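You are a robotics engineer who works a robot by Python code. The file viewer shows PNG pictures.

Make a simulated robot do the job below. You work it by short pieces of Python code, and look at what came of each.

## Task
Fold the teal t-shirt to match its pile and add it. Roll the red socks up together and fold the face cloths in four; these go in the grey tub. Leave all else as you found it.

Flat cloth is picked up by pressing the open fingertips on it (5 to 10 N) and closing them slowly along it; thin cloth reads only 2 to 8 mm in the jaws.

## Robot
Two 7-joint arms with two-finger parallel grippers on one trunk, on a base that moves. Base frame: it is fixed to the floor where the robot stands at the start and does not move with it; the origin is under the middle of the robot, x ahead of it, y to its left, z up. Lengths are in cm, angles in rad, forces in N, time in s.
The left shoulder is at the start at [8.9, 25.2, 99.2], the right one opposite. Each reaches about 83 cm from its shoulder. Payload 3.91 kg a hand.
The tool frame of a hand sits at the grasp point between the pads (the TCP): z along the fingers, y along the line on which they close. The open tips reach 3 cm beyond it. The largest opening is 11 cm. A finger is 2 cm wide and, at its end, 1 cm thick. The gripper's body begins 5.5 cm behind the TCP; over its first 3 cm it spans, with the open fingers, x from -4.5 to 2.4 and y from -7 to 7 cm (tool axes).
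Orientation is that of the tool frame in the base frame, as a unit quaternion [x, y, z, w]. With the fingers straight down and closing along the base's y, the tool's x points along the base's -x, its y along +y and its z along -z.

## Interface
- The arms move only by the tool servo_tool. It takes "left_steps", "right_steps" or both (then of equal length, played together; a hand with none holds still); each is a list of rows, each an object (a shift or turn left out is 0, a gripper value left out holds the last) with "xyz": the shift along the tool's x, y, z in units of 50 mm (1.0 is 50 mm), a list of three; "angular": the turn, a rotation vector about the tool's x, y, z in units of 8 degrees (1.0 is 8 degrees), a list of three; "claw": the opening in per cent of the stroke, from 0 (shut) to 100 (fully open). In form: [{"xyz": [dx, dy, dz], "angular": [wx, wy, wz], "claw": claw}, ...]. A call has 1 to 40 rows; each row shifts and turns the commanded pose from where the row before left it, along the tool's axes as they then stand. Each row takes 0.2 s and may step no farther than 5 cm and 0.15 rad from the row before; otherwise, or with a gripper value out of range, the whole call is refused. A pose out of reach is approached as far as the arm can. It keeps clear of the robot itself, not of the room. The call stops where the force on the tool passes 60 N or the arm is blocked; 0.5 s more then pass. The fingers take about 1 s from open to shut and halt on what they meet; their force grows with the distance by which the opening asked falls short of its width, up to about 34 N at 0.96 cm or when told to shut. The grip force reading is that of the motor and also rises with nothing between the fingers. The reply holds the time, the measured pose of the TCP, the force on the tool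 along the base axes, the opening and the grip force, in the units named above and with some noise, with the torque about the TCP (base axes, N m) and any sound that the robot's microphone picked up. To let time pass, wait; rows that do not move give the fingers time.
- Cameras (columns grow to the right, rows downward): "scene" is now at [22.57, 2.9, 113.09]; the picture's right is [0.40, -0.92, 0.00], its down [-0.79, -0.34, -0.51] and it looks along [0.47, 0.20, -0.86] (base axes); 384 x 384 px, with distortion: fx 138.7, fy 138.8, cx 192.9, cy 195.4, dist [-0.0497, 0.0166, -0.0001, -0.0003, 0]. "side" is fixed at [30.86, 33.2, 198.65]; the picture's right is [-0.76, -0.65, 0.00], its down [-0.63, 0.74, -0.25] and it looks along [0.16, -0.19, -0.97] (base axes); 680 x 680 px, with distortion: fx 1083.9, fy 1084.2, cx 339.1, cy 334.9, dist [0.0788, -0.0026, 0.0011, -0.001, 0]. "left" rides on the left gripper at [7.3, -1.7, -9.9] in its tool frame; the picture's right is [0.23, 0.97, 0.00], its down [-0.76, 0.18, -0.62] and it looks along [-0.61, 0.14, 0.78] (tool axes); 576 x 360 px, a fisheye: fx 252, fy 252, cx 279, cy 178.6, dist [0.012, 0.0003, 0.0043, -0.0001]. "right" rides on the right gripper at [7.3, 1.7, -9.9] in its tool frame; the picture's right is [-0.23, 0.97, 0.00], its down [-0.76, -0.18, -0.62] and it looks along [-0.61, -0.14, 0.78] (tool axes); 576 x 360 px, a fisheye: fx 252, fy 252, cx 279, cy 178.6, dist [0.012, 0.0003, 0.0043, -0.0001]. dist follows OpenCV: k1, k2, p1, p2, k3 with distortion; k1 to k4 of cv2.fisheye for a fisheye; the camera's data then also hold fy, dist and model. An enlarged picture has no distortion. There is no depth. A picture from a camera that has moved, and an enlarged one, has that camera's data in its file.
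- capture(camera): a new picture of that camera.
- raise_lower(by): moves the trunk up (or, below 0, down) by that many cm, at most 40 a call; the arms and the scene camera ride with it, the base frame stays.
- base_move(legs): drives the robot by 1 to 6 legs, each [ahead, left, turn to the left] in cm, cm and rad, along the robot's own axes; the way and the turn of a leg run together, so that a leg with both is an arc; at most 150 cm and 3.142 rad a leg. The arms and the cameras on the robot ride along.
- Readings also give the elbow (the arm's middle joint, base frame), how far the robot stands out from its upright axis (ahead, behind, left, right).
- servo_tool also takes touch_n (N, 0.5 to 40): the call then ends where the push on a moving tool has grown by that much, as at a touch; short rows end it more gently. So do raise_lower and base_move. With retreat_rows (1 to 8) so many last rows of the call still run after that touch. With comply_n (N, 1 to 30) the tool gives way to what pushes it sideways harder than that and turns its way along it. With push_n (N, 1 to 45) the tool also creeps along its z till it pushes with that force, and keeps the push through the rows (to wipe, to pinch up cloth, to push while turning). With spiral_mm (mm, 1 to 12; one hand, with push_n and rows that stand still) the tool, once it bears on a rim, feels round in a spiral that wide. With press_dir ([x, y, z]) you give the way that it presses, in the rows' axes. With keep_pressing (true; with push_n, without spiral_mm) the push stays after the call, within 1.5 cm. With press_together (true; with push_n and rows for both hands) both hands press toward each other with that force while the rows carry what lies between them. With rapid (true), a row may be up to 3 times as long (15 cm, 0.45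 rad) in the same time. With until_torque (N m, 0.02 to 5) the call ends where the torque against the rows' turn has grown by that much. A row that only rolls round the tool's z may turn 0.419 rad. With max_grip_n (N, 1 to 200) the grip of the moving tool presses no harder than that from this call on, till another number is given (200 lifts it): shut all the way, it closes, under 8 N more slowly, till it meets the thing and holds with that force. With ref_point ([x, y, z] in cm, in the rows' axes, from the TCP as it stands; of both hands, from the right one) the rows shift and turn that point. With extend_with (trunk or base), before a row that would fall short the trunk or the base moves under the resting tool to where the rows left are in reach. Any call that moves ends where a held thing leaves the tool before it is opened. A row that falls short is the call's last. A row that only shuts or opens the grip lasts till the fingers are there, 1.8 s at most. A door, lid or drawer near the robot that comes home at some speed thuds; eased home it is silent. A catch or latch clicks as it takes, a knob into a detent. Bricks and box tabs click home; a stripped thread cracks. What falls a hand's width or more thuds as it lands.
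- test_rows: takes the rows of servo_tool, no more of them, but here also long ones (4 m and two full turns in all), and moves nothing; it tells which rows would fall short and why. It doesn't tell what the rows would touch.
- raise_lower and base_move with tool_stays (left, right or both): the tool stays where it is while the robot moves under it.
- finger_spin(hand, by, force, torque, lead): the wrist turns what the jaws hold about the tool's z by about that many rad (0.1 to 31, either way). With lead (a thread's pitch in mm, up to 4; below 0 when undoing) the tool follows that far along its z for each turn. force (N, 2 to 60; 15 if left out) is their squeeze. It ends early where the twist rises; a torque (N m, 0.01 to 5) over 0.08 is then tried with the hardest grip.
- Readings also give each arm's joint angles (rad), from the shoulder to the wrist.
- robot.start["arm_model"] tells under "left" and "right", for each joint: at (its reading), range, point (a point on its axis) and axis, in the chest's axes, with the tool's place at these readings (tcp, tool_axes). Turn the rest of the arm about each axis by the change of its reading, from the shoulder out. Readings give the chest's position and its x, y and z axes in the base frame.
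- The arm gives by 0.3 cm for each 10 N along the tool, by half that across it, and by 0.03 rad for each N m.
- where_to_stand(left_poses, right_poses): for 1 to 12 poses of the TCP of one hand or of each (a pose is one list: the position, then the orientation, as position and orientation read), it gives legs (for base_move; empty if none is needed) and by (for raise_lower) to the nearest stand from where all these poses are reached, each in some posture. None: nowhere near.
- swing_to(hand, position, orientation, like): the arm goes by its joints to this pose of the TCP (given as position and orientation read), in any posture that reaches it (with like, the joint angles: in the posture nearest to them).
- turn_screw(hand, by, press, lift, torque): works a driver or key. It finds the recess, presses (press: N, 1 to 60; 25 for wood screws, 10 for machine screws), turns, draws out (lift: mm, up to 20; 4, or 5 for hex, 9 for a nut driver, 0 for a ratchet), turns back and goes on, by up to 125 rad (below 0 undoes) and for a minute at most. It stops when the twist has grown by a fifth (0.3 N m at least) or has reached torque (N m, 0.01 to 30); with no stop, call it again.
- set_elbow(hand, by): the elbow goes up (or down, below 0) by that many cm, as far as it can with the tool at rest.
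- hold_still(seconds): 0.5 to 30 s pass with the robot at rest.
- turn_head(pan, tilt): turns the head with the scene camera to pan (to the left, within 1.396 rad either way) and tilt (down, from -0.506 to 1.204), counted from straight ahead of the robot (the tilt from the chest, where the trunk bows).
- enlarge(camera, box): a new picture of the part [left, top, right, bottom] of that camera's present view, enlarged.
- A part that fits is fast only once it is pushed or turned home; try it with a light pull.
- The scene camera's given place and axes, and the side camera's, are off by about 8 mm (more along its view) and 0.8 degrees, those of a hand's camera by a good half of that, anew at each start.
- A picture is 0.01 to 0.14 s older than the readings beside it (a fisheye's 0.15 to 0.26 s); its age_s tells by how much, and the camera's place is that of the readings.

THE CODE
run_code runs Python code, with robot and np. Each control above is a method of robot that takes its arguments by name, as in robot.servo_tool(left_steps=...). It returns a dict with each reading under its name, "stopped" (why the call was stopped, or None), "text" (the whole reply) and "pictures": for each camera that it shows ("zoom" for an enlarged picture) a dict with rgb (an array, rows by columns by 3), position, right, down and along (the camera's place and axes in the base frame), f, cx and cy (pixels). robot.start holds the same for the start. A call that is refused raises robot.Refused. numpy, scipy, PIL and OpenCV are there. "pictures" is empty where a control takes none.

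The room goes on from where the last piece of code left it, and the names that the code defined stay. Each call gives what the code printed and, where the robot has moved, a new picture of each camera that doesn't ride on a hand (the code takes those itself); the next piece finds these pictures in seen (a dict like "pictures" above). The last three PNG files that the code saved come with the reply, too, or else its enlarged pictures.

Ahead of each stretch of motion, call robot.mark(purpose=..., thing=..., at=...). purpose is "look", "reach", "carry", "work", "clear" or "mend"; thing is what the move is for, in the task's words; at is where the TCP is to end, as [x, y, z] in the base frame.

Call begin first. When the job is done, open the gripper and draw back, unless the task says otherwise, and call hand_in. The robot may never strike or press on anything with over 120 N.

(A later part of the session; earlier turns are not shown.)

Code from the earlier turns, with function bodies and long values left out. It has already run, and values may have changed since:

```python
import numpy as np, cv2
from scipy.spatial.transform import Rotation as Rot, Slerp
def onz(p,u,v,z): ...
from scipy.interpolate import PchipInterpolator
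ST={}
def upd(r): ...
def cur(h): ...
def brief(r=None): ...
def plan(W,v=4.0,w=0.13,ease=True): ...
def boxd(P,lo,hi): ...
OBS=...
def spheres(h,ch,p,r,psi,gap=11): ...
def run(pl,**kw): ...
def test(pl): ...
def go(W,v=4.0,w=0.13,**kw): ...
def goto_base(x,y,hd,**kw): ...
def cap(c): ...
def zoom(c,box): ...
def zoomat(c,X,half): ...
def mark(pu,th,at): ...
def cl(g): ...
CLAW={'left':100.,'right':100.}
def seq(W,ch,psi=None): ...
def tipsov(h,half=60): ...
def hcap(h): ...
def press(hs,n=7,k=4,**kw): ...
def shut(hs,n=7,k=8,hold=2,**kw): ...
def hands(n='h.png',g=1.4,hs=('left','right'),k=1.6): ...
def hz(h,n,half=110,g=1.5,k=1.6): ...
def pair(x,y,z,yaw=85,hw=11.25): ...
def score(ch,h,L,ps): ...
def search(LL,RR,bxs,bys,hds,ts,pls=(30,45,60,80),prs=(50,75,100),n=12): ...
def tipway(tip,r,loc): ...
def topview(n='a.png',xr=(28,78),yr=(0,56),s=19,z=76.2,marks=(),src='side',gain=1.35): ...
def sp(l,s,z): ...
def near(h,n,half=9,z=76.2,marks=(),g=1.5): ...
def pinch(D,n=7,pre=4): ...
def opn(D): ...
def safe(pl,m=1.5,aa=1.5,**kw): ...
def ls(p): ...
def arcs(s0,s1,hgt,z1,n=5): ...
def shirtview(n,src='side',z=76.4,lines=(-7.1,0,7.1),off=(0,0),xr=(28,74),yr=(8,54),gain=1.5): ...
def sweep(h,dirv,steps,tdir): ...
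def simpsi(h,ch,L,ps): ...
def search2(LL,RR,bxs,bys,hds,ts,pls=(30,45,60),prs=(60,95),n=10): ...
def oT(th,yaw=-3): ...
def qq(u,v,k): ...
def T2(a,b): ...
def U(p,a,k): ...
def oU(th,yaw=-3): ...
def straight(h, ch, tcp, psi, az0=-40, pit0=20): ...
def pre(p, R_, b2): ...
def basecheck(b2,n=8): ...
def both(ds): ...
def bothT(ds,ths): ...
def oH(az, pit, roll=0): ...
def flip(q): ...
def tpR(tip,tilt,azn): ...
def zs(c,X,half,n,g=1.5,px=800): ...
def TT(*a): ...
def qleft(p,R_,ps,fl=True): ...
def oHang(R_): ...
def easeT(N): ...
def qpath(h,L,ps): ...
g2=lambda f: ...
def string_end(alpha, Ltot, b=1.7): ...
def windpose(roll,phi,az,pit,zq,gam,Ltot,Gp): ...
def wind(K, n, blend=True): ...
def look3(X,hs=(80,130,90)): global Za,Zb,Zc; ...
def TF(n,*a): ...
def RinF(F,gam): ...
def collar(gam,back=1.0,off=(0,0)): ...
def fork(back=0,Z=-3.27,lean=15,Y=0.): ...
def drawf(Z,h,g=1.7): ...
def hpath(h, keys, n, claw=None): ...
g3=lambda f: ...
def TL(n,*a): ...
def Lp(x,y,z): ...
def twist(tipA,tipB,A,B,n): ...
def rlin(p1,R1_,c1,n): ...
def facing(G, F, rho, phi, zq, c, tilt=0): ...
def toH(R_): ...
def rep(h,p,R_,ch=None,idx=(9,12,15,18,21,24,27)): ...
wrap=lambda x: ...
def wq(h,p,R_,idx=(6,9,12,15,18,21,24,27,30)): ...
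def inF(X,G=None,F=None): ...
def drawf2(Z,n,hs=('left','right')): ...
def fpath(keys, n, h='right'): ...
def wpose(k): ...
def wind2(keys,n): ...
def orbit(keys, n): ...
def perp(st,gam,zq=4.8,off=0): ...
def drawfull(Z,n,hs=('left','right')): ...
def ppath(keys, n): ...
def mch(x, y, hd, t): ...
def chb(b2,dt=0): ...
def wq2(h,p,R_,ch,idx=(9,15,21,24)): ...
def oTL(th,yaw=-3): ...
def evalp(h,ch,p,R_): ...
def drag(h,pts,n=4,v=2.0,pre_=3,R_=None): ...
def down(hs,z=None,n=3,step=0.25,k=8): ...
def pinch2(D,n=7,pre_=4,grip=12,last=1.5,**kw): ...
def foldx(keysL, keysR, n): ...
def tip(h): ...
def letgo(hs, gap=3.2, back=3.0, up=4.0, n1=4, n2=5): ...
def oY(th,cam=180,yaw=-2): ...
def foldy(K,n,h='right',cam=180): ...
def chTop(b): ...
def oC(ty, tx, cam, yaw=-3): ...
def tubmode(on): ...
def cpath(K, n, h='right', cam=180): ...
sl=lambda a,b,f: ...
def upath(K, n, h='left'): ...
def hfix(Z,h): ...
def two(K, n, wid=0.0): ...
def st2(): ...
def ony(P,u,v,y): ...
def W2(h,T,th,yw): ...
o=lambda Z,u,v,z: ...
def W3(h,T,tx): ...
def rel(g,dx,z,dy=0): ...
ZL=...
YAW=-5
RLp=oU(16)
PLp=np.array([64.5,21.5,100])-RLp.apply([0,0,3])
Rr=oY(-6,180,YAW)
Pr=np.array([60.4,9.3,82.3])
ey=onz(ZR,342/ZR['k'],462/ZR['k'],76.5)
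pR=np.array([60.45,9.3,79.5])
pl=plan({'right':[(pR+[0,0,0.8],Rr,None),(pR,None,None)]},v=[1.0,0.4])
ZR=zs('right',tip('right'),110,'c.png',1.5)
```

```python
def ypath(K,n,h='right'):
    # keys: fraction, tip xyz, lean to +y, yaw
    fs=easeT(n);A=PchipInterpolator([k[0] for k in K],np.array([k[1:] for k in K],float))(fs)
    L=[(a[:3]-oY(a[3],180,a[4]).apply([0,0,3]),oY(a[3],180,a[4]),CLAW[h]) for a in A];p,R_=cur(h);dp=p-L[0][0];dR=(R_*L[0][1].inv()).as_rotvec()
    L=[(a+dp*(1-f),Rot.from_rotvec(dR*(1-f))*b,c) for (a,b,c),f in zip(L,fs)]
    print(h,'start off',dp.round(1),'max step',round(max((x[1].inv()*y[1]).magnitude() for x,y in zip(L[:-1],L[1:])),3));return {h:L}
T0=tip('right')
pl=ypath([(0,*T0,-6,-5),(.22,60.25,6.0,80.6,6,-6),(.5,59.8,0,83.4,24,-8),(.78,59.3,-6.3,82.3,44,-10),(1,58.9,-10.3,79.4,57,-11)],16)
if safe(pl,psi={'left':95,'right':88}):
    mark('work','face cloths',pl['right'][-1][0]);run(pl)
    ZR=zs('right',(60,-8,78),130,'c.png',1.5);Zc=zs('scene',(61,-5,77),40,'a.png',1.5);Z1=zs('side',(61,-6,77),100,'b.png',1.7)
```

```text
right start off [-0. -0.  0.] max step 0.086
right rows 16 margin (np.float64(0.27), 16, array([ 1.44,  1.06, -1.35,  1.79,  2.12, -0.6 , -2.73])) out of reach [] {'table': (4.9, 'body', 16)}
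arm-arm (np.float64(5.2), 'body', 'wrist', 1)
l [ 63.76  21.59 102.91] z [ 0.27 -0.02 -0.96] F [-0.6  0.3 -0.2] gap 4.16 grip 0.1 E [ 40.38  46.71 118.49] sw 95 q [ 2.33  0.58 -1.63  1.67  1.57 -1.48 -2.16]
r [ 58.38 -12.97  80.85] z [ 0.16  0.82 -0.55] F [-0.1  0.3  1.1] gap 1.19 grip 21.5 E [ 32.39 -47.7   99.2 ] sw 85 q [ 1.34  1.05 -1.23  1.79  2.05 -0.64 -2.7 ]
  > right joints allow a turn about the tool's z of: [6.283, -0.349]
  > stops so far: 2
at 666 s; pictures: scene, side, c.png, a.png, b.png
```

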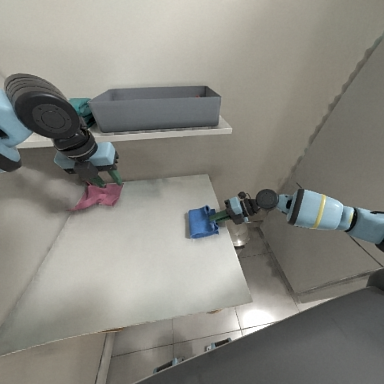

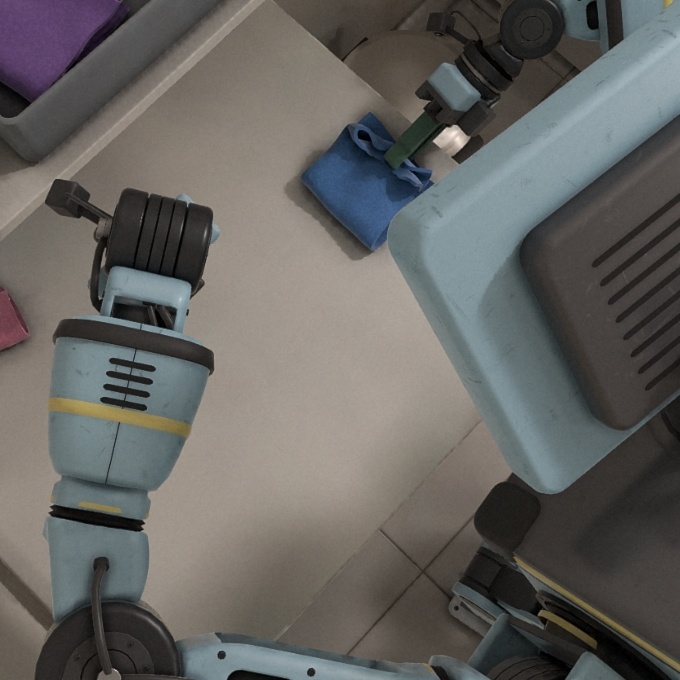

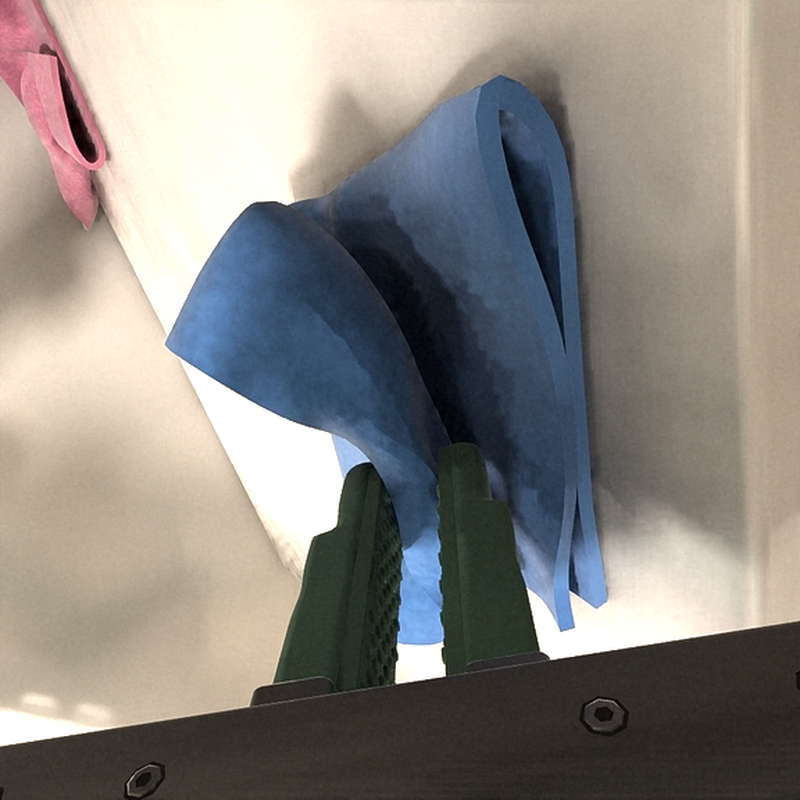

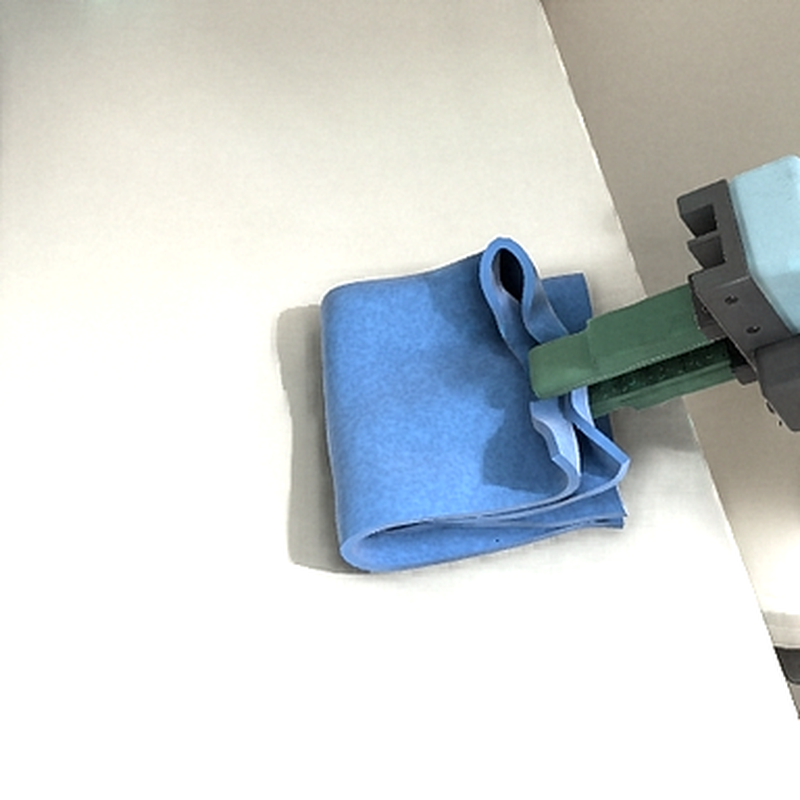

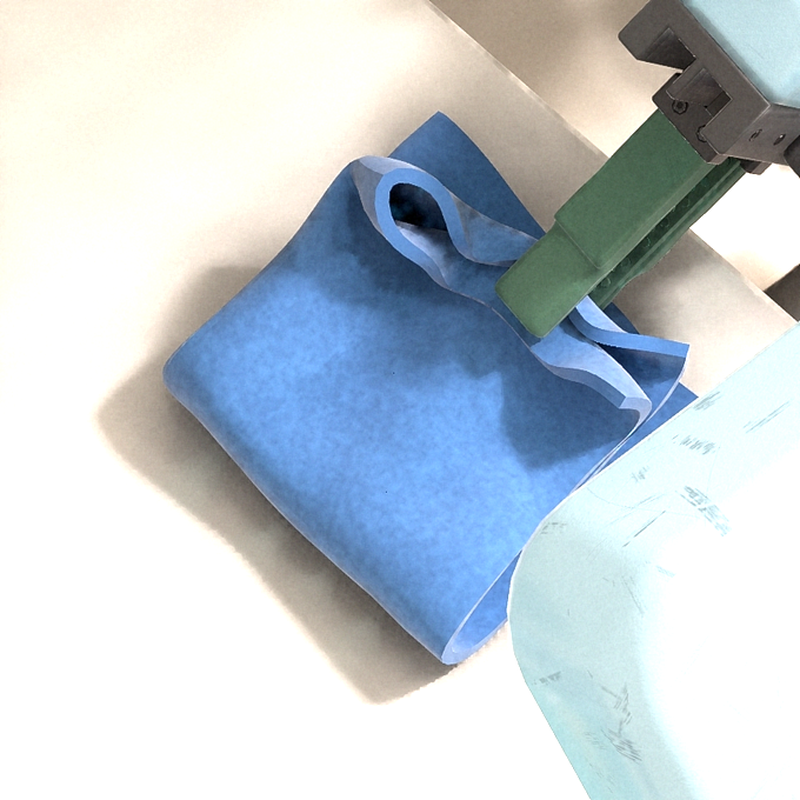

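```python
s1=o(Z1,447,660,77.3);s2=o(Z1,163,375,78.5);sm=o(Z1,290,520,77.6);c1=o(Z1,696,396,76.4);c2=o(Z1,441,111,77.3)
print(s1,sm,s2,c1,c2)
TT((Z1,(445,660)),(Zc,(342,555)));TT((Z1,(163,375)),(Zc,(322,300)));TT((Z1,(441,111)),(ZR,(498,76)));TT((Z1,(688,346)),(Zc,(627,456)))
print('ext near',np.linalg.norm((s1-c1)[:2]),'far',np.linalg.norm((s2-c2)[:2]),tip('right'))
```

```text
[54.7 -0.6 77.3] [60.9 -0.8 77.6] [66.6 -1.6 78.5] [ 54.5 -12.1  76.4] [ 66.1 -13.9  77.3]
[55.08 -1.09 75.83] [0.14, 0.14]
[67.05 -2.2  77.21] [0.23, 0.23]
[ 66.01 -14.04  77.01] [0.19, 0.19]
[ 55.18 -12.47  79.57] [0.42, 0.42]
ext near 11.501738998951419 far 12.310158406779339 [ 58.87 -10.5   79.21]
at 666 s; pictures: none, as the robot has not moved
```

```python
T0=tip('right')
pl=ypath([(0,*T0,57,-11),(1,58.7,-11.2,78.9,58,-16)],4)
if safe(pl,psi={'left':95,'right':85}):
    mark('work','face cloths',pl['right'][-1][0]);run(pl)
    pl=letgo(['right'],gap=4.5,back=6.0,up=1.5)
    if safe(pl,psi={'left':95,'right':85}):
        mark('clear','face cloths',pl['right'][-1][0]);run(pl)
    ZR=zs('right',(60,-8,78),130,'c.png',1.5);Zc=zs('scene',(61,-5,77),40,'a.png',1.5);Z1=zs('side',(61,-6,77),100,'b.png',1.7)
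```

```text
right start off [-0.  0.  0.] max step 0.029
right rows 4 margin (np.float64(0.32), 0, array([ 1.3 ,  1.04, -1.17,  1.79,  2.02, -0.67, -2.68])) out of reach [] {'table': (4.9, 'body', 4)}
arm-arm (np.float64(35.1), 'body', 'body', 0)
l [ 63.76  21.59 102.92] z [ 0.27 -0.02 -0.96] F [-0.6  0.  -0.1] gap 4.16 grip 0.1 E [ 40.38  46.71 118.49] sw 95 q [ 2.33  0.58 -1.62  1.67  1.57 -1.48 -2.16]
r [ 57.94 -13.57  80.49] z [ 0.23  0.82 -0.53] F [-0.2  0.3  1.1] gap 1.19 grip 21.1 E [ 31.23 -48.42  99.41] sw 90 q [ 1.31  1.09 -1.24  1.84  2.03 -0.54 -2.65]
  > right joints allow a turn about the tool's z of: [6.283, -0.349]
  > stops so far: 2
right rows 9 margin (np.float64(0.39), 0, array([ 1.21,  1.07, -1.12,  1.84,  1.96, -0.59, -2.61])) out of reach [] {'table': (4.8, 'body', 0)}
arm-arm (np.float64(34.3), 'body', 'body', 4)
l [ 63.76  21.59 102.91] z [ 0.27 -0.02 -0.96] F [-0.7  0.1 -0.1] gap 4.16 grip 0.0 E [ 40.38  46.71 118.49] sw 95 q [ 2.33  0.58 -1.62  1.67  1.57 -1.48 -2.16]
r [ 56.8  -17.6   86.59] z [ 0.23  0.82 -0.53] F [-0.2  0.4  1. ] gap 4.54 grip 0.2 E [ 28.21 -51.21 103.18] sw 90 q [ 1.33  1.25 -1.14  1.95  2.11 -0.64 -2.63]
  > right joints allow a turn about the tool's z of: [6.109, -0.349]
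  > stops so far: 2
at 670 s; pictures: scene, side, c.png, a.png, b.png
```

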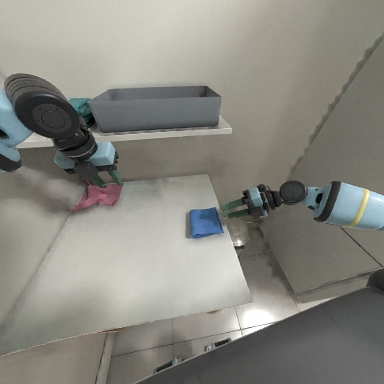

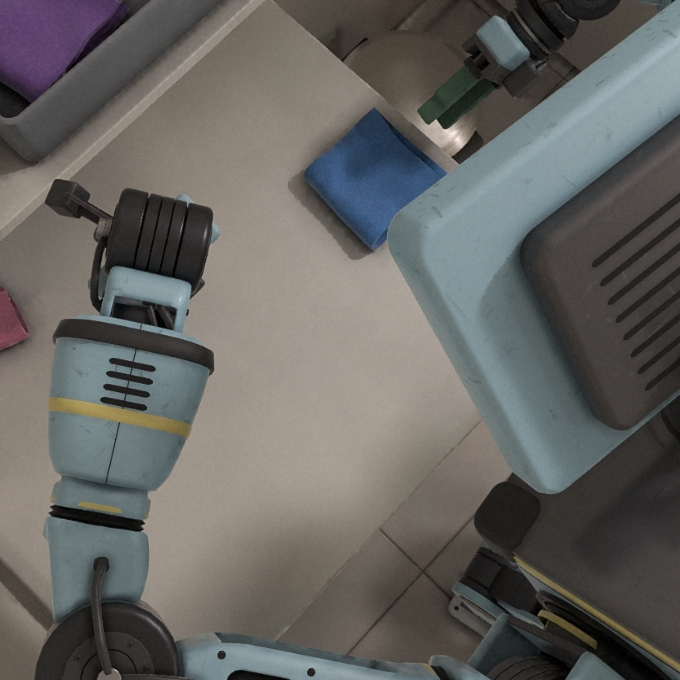

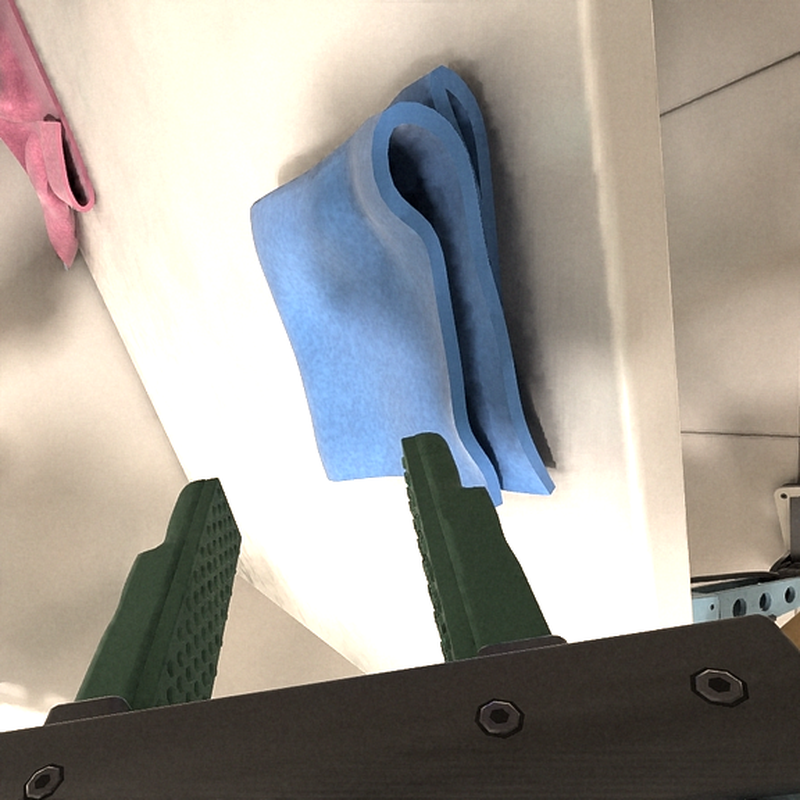

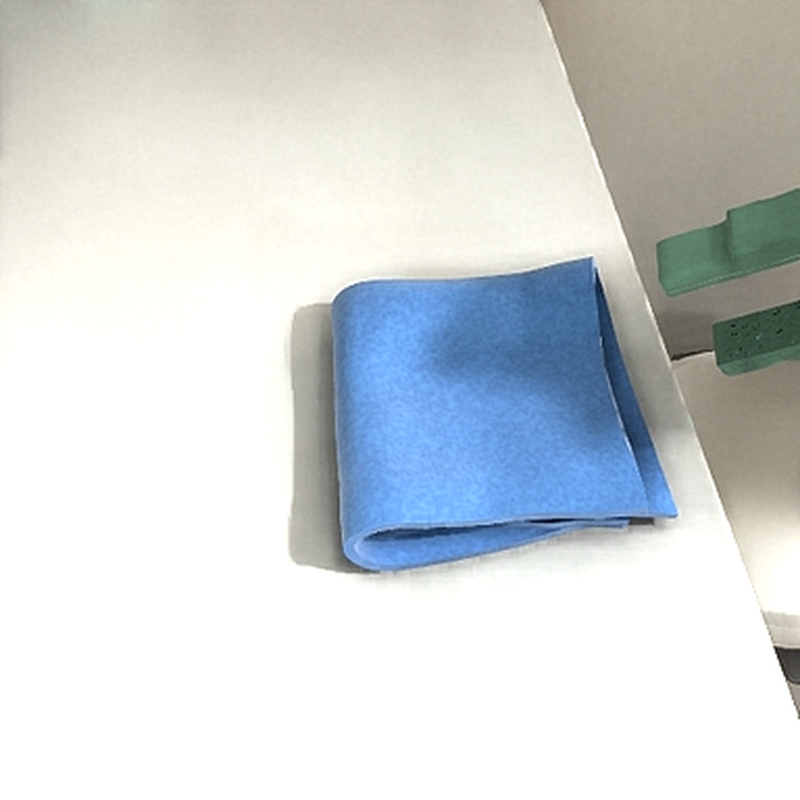

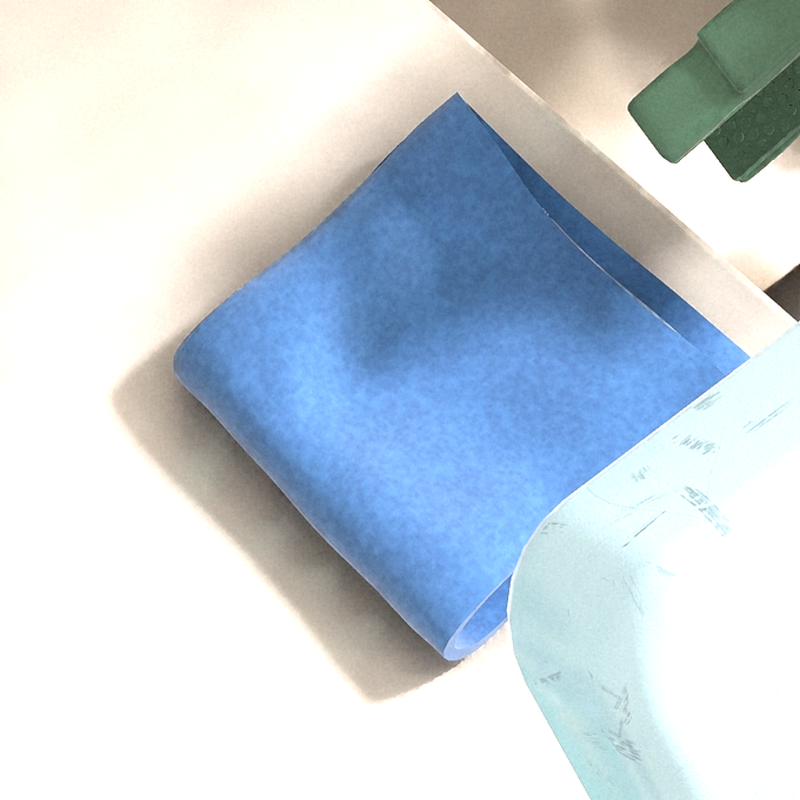

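```python
s1=o(Z1,447,658,77.4);s2=o(Z1,174,368,78.4);sm=o(Z1,298,510,77.7);print(s1,sm,s2)
chT=chTop((14,11.5,23));tubmode(True)
for T,ty,tx in[((83,-3,121),0,8),((83,-3,124),0,12),((83,1,117),-5,8),((83,5,114.5),-10,8),((83,5,114.5),-15,10),((83,9,117),-10,10),((83,9,117),-15,14),((83,1,125),0,15)]:
    R_=oC(ty,tx,180);P=np.array(T,float)-R_.apply([0,0,3]);s=spheres('right',chT,P,R_,75)
    c={}
    if s:
        Pp=np.array([a[1] for a in s[0]]);rd=np.array([a[2] for a in s[0]]);c={k:round(float((boxd(Pp,*OBS[k])-rd).min()),1) for k in OBS};c={k:v for k,v in c.items() if v<5}
    print(T,ty,tx,evalp('right',chT,P,R_),c)
tubmode(False)
```

```text
[54.7 -0.6 77.4] [60.9 -1.2 77.7] [66.5 -2.  78.4]
(83, -3, 121) 0 8 d58 Ey0 70..125 {'bwall': 4.8}
(83, -3, 124) 0 12 d58 Ey0 70..125 {}
(83, 1, 117) -5 8 d58 Ey0 75..130 {}
(83, 5, 114.5) -10 8 d60 Ey0 75..135 {'tubF': 3.6}
(83, 5, 114.5) -15 10 d60 Ey0 80..135 {'tubF': 3.0}
(83, 9, 117) -10 10 d61 Ey0 75..135 {}
(83, 9, 117) -15 14 d60 Ey0 80..135 {'tubF': 4.1, 'tubL': 4.8}
(83, 1, 125) 0 15 d58 Ey0 70..130 {}
at 670 s; pictures: none, as the robot has not moved
```

```python
Rr=oY(-11,180,-6);Pr=np.array([60.3,-3.6,81.3])-Rr.apply([0,0,3])
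pl=plan({'right':[((58.5,-10,86.8),sl(cur('right')[1],Rr,0.55),None),(Pr,Rr,cl(4.9))]},v=2.5,w=0.125)
if safe(pl,psi={'left':95,'right':88}):
    mark('reach','face cloths',Pr);run(pl)
    ZR=zs('right',(61,-4,77),120,'c.png',1.5);Zc=zs('scene',(61,-5,77),40,'a.png',1.5)
```

```text
right rows 11 margin (np.float64(0.36), 11, array([ 1.95,  0.34, -1.64,  1.53,  1.41, -1.64, -1.78])) out of reach [] {}
arm-arm (np.float64(9.7), 'body', 'wrist', 11)
l [ 63.75  21.57 102.93] z [ 0.27 -0.02 -0.96] F [-0.5 -0.1  0. ] gap 4.16 grip 0.1 E [ 40.39  46.7  118.59] sw 95 q [ 2.33  0.58 -1.63  1.67  1.57 -1.48 -2.16]
r [60.39 -3.03 84.25] z [-0.02 -0.19 -0.98] F [-0.1  0.2  0.7] gap 4.83 grip 0.1 E [ 48.39 -27.49 106.09] sw 90 q [ 1.92  0.35 -1.61  1.52  1.39 -1.66 -1.78]
  > right joints allow a turn about the tool's z of: [4.887, -1.222]
  > stops so far: 2
at 672 s; pictures: scene, side, c.png, a.png
```

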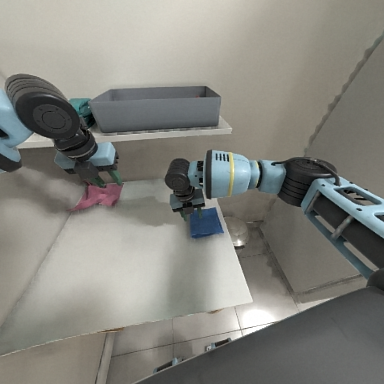

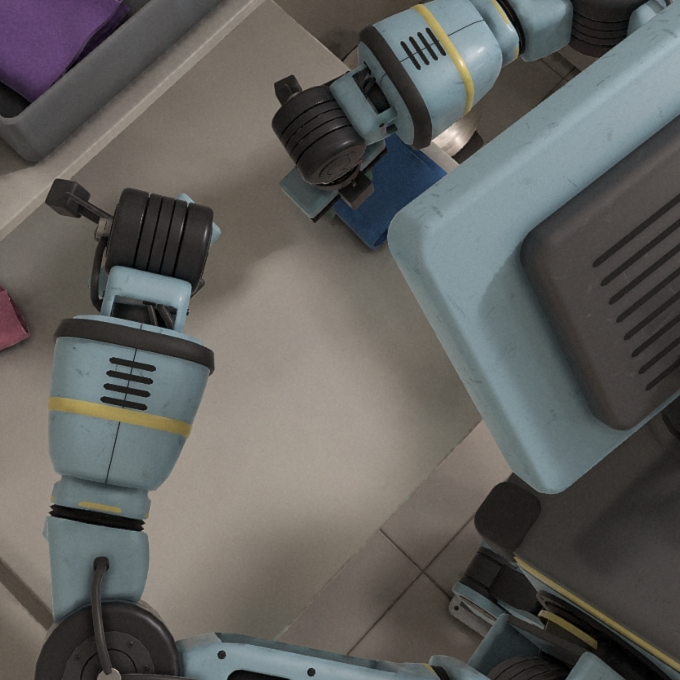

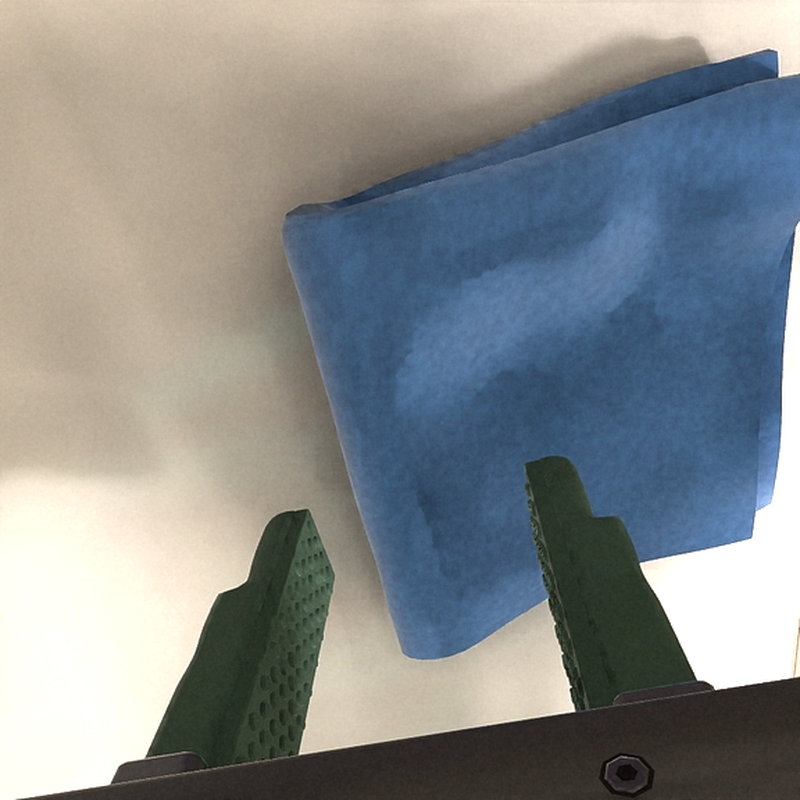

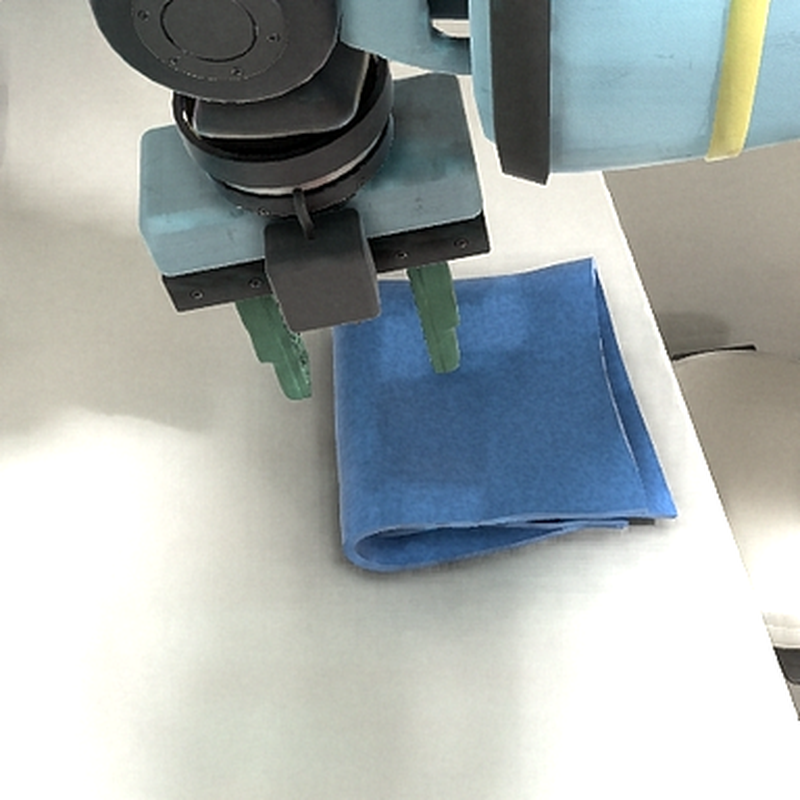

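```python
sp=o(ZR,345,462,77.8);print(sp,o(ZR,402,652,77.6),o(ZR,283,232,78.4))
yo=sp[1]+0.65+(60.3-sp[0])*(-0.1)
T=np.array([60.3,yo-2.37,76.75]);P=T-Rr.apply([0,0,3]);print(T)
pl=plan({'right':[(P+[0,0,1.2],Rr,None),(P,None,None)]},v=[1.3,0.5])
mark('reach','face cloths',P);r=run(pl,touch_n=5)
ZR=zs('right',(61,-4,77),120,'c.png',1.5);Zc=zs('scene',(61,-5,77),40,'a.png',1.5);print(tip('right'))
```

```text
[61.1 -2.1 77.8] [54.  -1.1 77.6] [66.5 -3.1 78.4]
[60.3  -3.74 76.75]
l [ 63.74  21.58 102.93] z [ 0.27 -0.02 -0.96] F [-0.4  0.   0.1] gap 4.16 grip 0.0 E [ 40.3   46.7  118.62] sw 95 q [ 2.33  0.58 -1.63  1.67  1.57 -1.48 -2.16]
r [60.37 -3.18 79.75] z [-0.02 -0.19 -0.98] F [-0.1  0.2  3. ] gap 4.86 grip 0.1 E [ 48.01 -27.08 103.79] sw 90 q [ 1.85  0.33 -1.64  1.48  1.33 -1.61 -1.8 ]
  > right joints allow a turn about the tool's z of: [4.887, -1.222]
  > stops so far: 2
[60.31 -3.76 76.81]
at 675 s; pictures: scene, side, c.png, a.png
```

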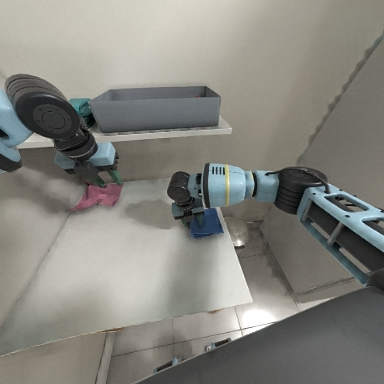

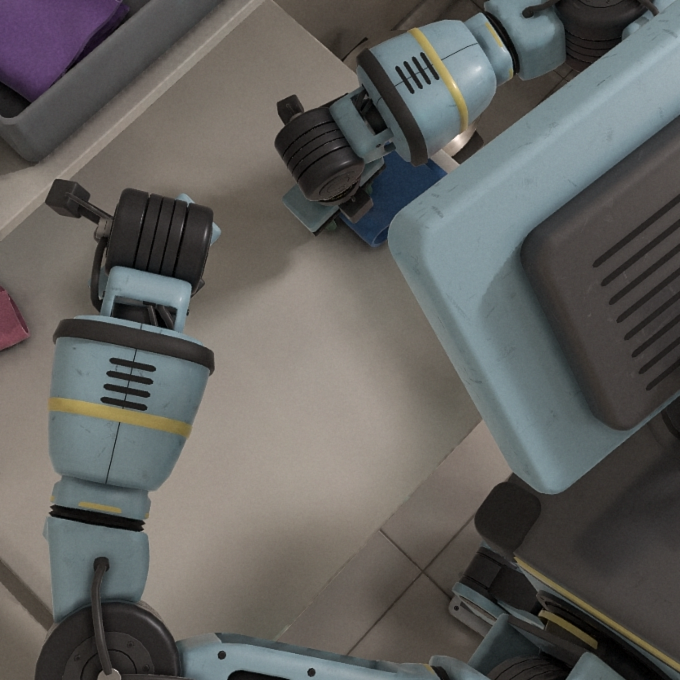

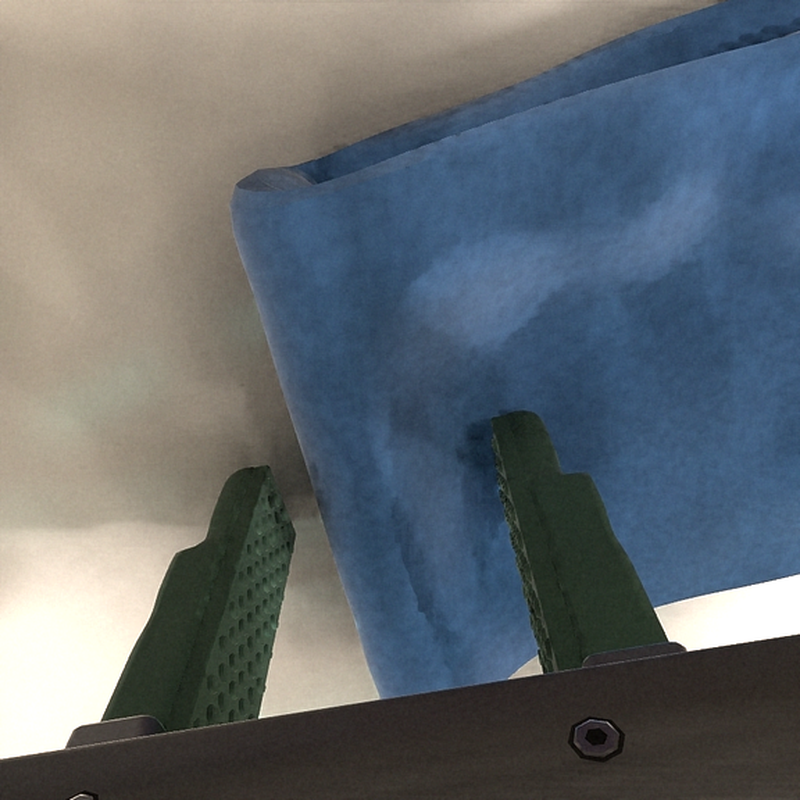

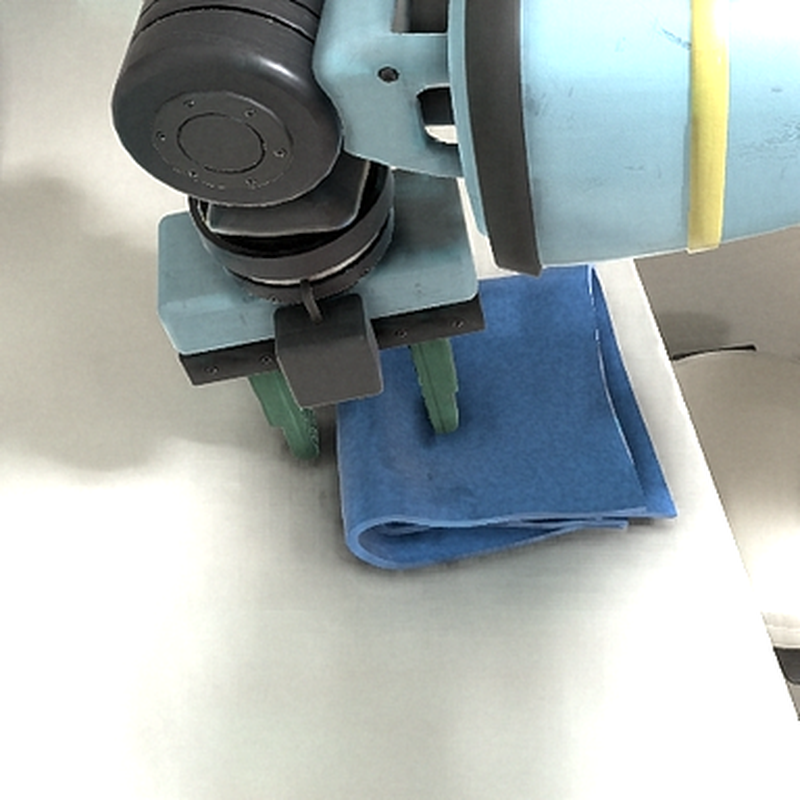

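```python
p,R_=cur('right');g0=ST['right_finger_gap']
I=p+R_.apply([0,g0/2,3])-[0,0,0.12];print('inner tip',I)
L=[(p,R_,CLAW['right'])]
for g,t in[(4.5,11.3),(4.0,12.4),(3.5,13.8),(3.0,15.5),(2.6,17.2),(2.2,19)]:
    Rq=oY(-t,180,-6);L.append((I-Rq.apply([0,g/2,3]),Rq,cl(g)))
    print(g,t,'outer edge',(L[-1][0]+Rq.apply([0,-(g/2+1),3])).round(2))
L.append((I-Rq.apply([0,0.85,3]),Rq,0.));L+=[L[-1]]*3
mark('work','face cloths',L[-1][0]);run({'right':L},max_grip_n=30)
ZR=zs('right',(61,-5,77),120,'c.png',1.5);Zc=zs('scene',(61,-5,77),40,'a.png',1.5);print(tip('right'))
```

```text
inner tip [60.06 -6.13 77.16]
4.5 11.3 outer edge [60.62 -0.77 76.08]
4.0 12.4 outer edge [60.57 -1.28 76.09]
3.5 13.8 outer edge [60.52 -1.79 76.09]
3.0 15.5 outer edge [60.46 -2.3  76.09]
2.6 17.2 outer edge [60.42 -2.71 76.1 ]
2.2 19 outer edge [60.38 -3.12 76.12]
l [ 63.69  21.56 102.96] z [ 0.27 -0.02 -0.96] F [-0.5  0.1  0.2] gap 4.16 grip 0.1 E [ 40.42  46.7  118.5 ] sw 95 q [ 2.33  0.58 -1.63  1.67  1.57 -1.48 -2.16]
r [60.24 -4.32 79.94] z [-0.03 -0.33 -0.94] F [-2.2 -0.3  9.8] gap 0.95 grip 25.8 E [ 48.39 -25.5  104.6 ] sw 90 q [ 1.89  0.28 -1.7   1.43  1.34 -1.69 -1.79]
  > right joints allow a turn about the tool's z of: [4.887, -1.222]
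  > stops so far: 2
[60.14 -5.3  77.11]
at 677 s; pictures: scene, side, c.png, a.png
```

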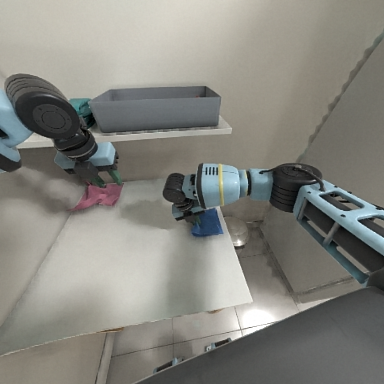

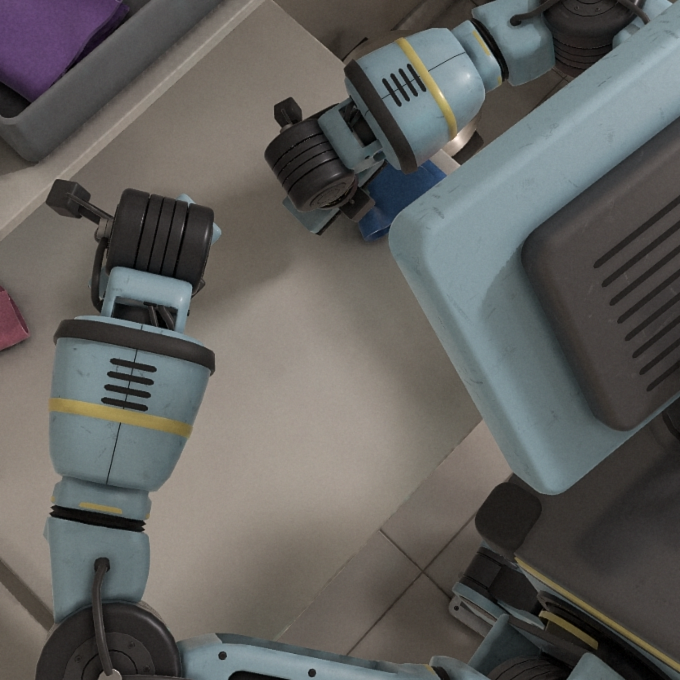

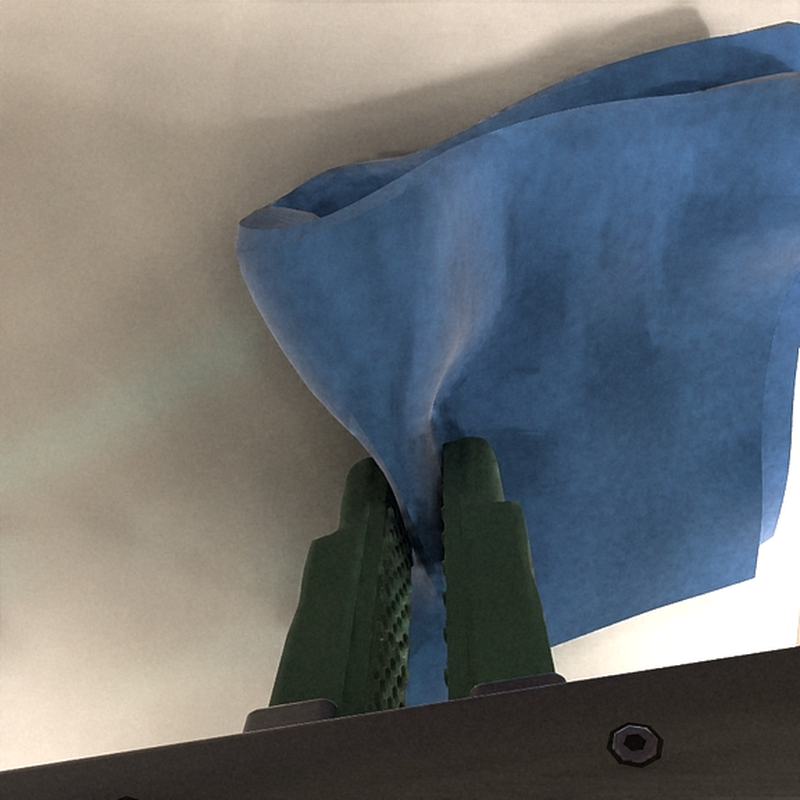

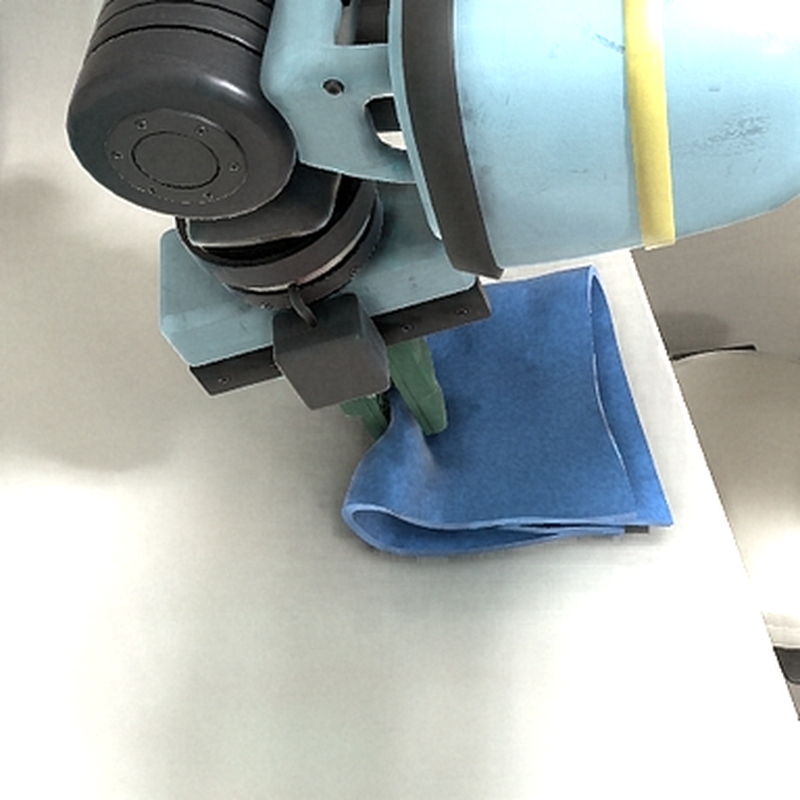

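```python
T0=tip('right')
pl=cpath([(0,*T0,-19,0),(.35,60.1,-6.3,82,-14,2),(1,60,-9,92,-4,8)],10)
if safe(pl,psi={'left':95,'right':88}):
    mark('carry','face cloths',pl['right'][-1][0]);run(pl)
    ZR=zs('right',tip('right')-[0,0,4],130,'c.png',1.5);Zc=zs('scene',tip('right')-[0,0,4],40,'a.png',1.5);print(tip('right'))
```

```text
right start off [ 0.1  0.  -0. ] max step 0.038 1.9
right rows 10 margin (np.float64(0.3), 1, array([ 1.88,  0.3 , -1.67,  1.46,  1.33, -1.71, -1.79])) out of reach [] {'shelf': (3.1, 'cam', 10)}
arm-arm (np.float64(10.7), 'body', 'wrist', 3)
l [ 63.79  21.61 102.92] z [ 0.27 -0.02 -0.96] F [-0.5  0.   0. ] gap 4.16 grip 0.0 E [ 40.42  46.7  118.5 ] sw 95 q [ 2.34  0.58 -1.62  1.67  1.57 -1.48 -2.16]
r [59.52 -8.84 94.65] z [ 0.14 -0.08 -0.99] F [0.1 0.6 0.5] gap 0.89 grip 24.1 E [ 45.8 -36.1 111.1] sw 85 q [ 2.07  0.62 -1.49  1.85  1.44 -1.68 -1.8 ]
  > right joints allow a turn about the tool's z of: [4.887, -1.222]
  > stops so far: 2
[59.93 -9.07 91.69]
at 681 s; pictures: scene, side, c.png, a.png
```

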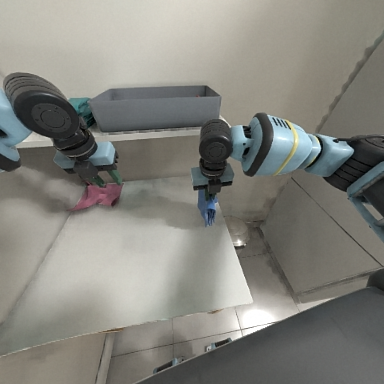

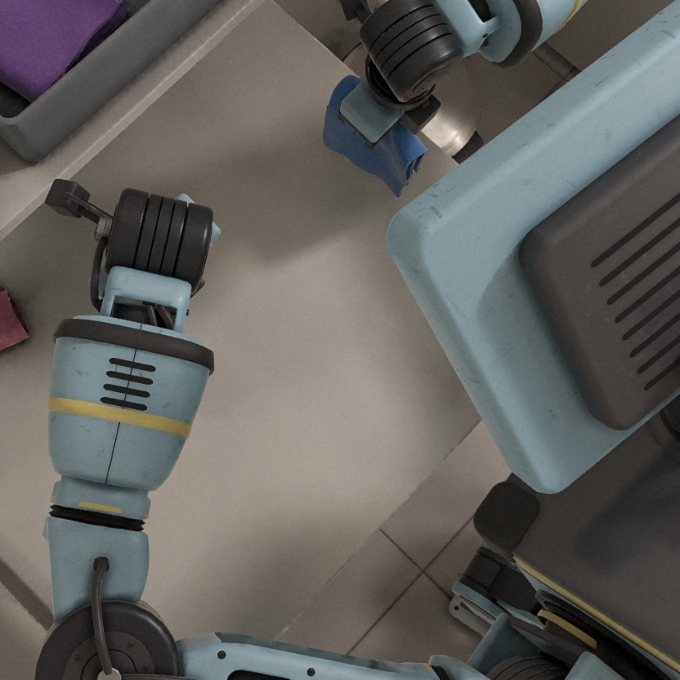

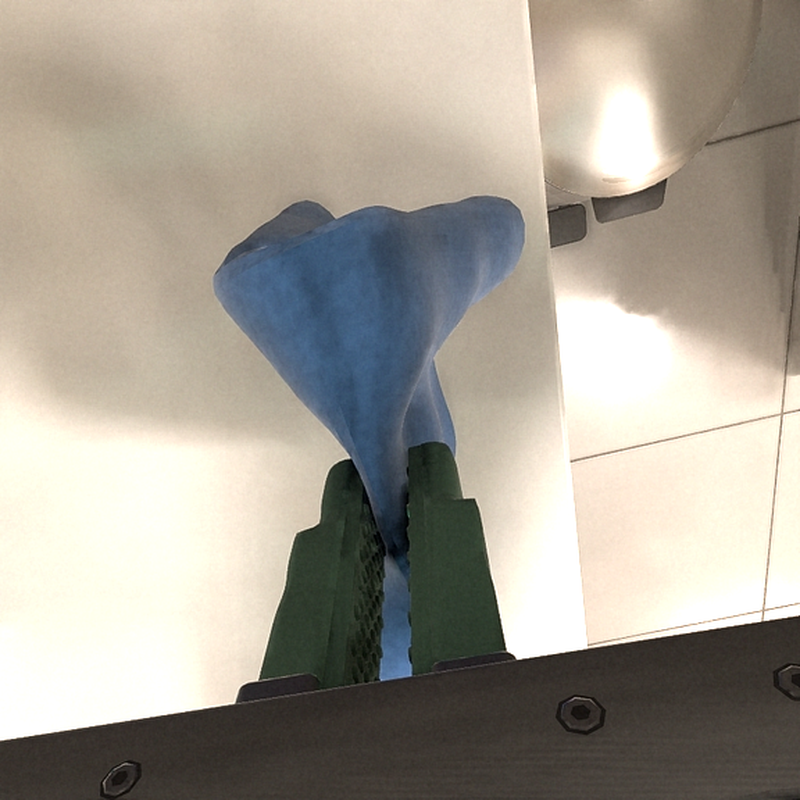

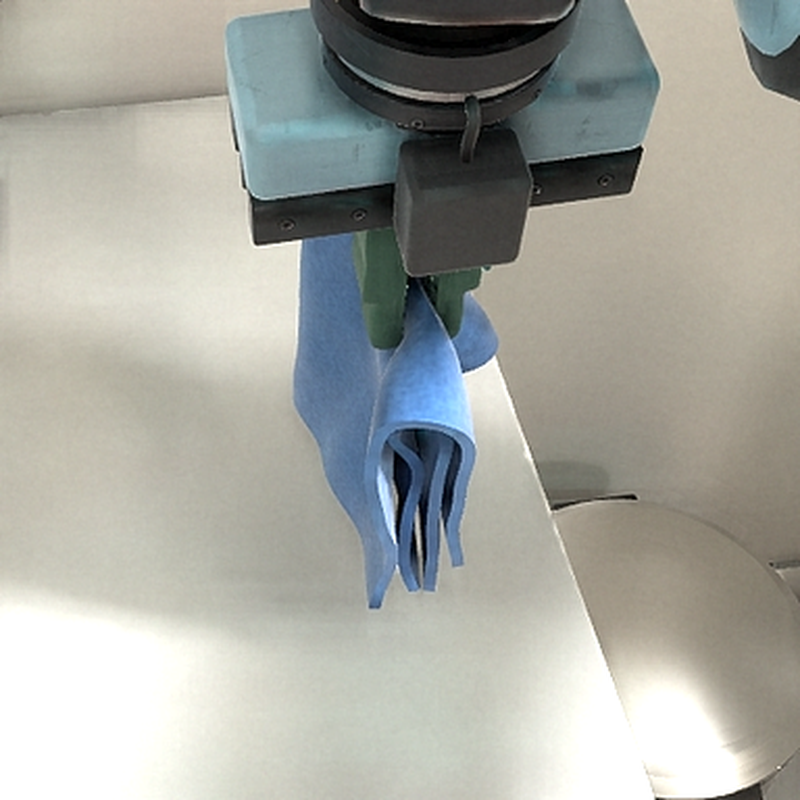

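```python
BT=(14,11.5,23);chT=chTop(BT);bx,by,bh=ST['robot x, y, heading']
pL,RL=cur('left')
for f in(0,.33,.66,1):
    b=(bx+(14-bx)*f,by+(11.5-by)*f,np.degrees(bh)+(23-np.degrees(bh))*f);print(f,evalp('left',chTop(b),pL,RL))
for T,ty,tx in[((78,-1,131),0,18),((80,-2,131),0,20),((82,-2,131),0,22),((83,-2,130.5),0,20),((83,-2,126),0,15)]:
    R_=oC(ty,tx,180);P=np.array(T,float)-R_.apply([0,0,3]);print(T,tx,evalp('right',chT,P,R_),pre(P,R_,BT)[0].round(1))
```

```text
0 d52 Ey43 30..135
0.33 d53 Ey43 30..135
0.66 d54 Ey44 30..135
1 d55 Ey43 35..135
(78, -1, 131) 18 d54 Ey0 80..125 [ 63.1 -29.1 133.9]
(80, -2, 131) 20 d55 Ey0 75..125 [ 64.5 -30.7 133.8]
(82, -2, 131) 22 d56 Ey0 75..125 [ 66.3 -31.3 133.8]
(83, -2, 130.5) 20 d57 Ey0 70..125 [ 67.4 -31.7 133.3]
(83, -2, 126) 15 d57 Ey0 70..125 [ 67.6 -31.8 128.9]
at 681 s; pictures: none, as the robot has not moved
```

```python
Rg=oC(0,22,180);Pg=np.array([82,-2,131.])-Rg.apply([0,0,3])
mark('carry','face cloths',Pg)
r=upd(robot.raise_lower(by=13,tool_stays='left'));brief(r)
Pp,Rp=pre(Pg,Rg,BT);p,R_=cur('right')
pl=plan({'right':[((61.5,-19,120),sl(R_,Rp,0.5),None),(Pp,Rp,None)]},v=3.2,w=0.1)
print(qpath('right',pl['right'],88)[::3].round(2))
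ok=safe(pl,psi={'left':95,'right':88})
if ok and not r['stopped']: run(pl)
```

```text
l [ 63.8   21.59 102.75] z [ 0.27 -0.02 -0.96] F [-0.6 -0.1  0.2] gap 4.16 grip 0.0 E [ 37.21  43.28 127.2 ] sw 105 q [ 1.83  0.47 -1.84  1.44  1.47 -1.18 -2.25]
r [ 59.62  -8.93 107.5 ] z [ 0.14 -0.07 -0.99] F [0.2 0.3 0.6] gap 0.89 grip 23.9 E [ 41.09 -33.4  120.4 ] sw 75 q [ 1.55  0.52 -1.28  1.61  1.25 -1.78 -2.  ]
  > stops so far: 2
[[  1.75   0.54  -1.57   1.61   1.43  -1.59  -1.95  41.16 -34.12 125.77]
 [  1.86   0.65  -1.55   1.65   1.47  -1.64  -1.95  39.42 -37.36 128.78]
 [  2.     0.74  -1.56   1.62   1.51  -1.68  -2.    37.08 -40.1  132.22]
 [  2.15   0.78  -1.61   1.48   1.55  -1.71  -2.11  35.07 -41.33 135.46]
 [  2.28   0.76  -1.69   1.24   1.56  -1.71  -2.27  34.09 -40.72 138.5 ]]
right rows 13 margin (np.float64(0.29), 11, array([ 2.24,  0.78, -1.66,  1.33,  1.56, -1.71, -2.21])) out of reach [] {'tub': (5.6, 'cam', 1)}
arm-arm (np.float64(16.6), 'body', 'body', 0)
l [ 63.76  21.6  102.88] z [ 0.27 -0.02 -0.96] F [-0.6  0.2 -0.2] gap 4.16 grip 0.1 E [ 37.11  43.3  127.31] sw 105 q [ 1.83  0.47 -1.84  1.44  1.47 -1.18 -2.25]
r [ 66.33 -31.2  133.99] z [ 0.35 -0.15 -0.93] F [0.1 0.  0.6] gap 0.86 grip 30.0 E [ 36.21 -39.91 135.3 ] sw 75 q [ 2.09  0.73 -1.32  1.18  1.32 -1.88 -2.33]
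  > right joints allow a turn about the tool's z of: [5.236, -0.698]
  > stops so far: 2
at 687 s; pictures: scene, side
```

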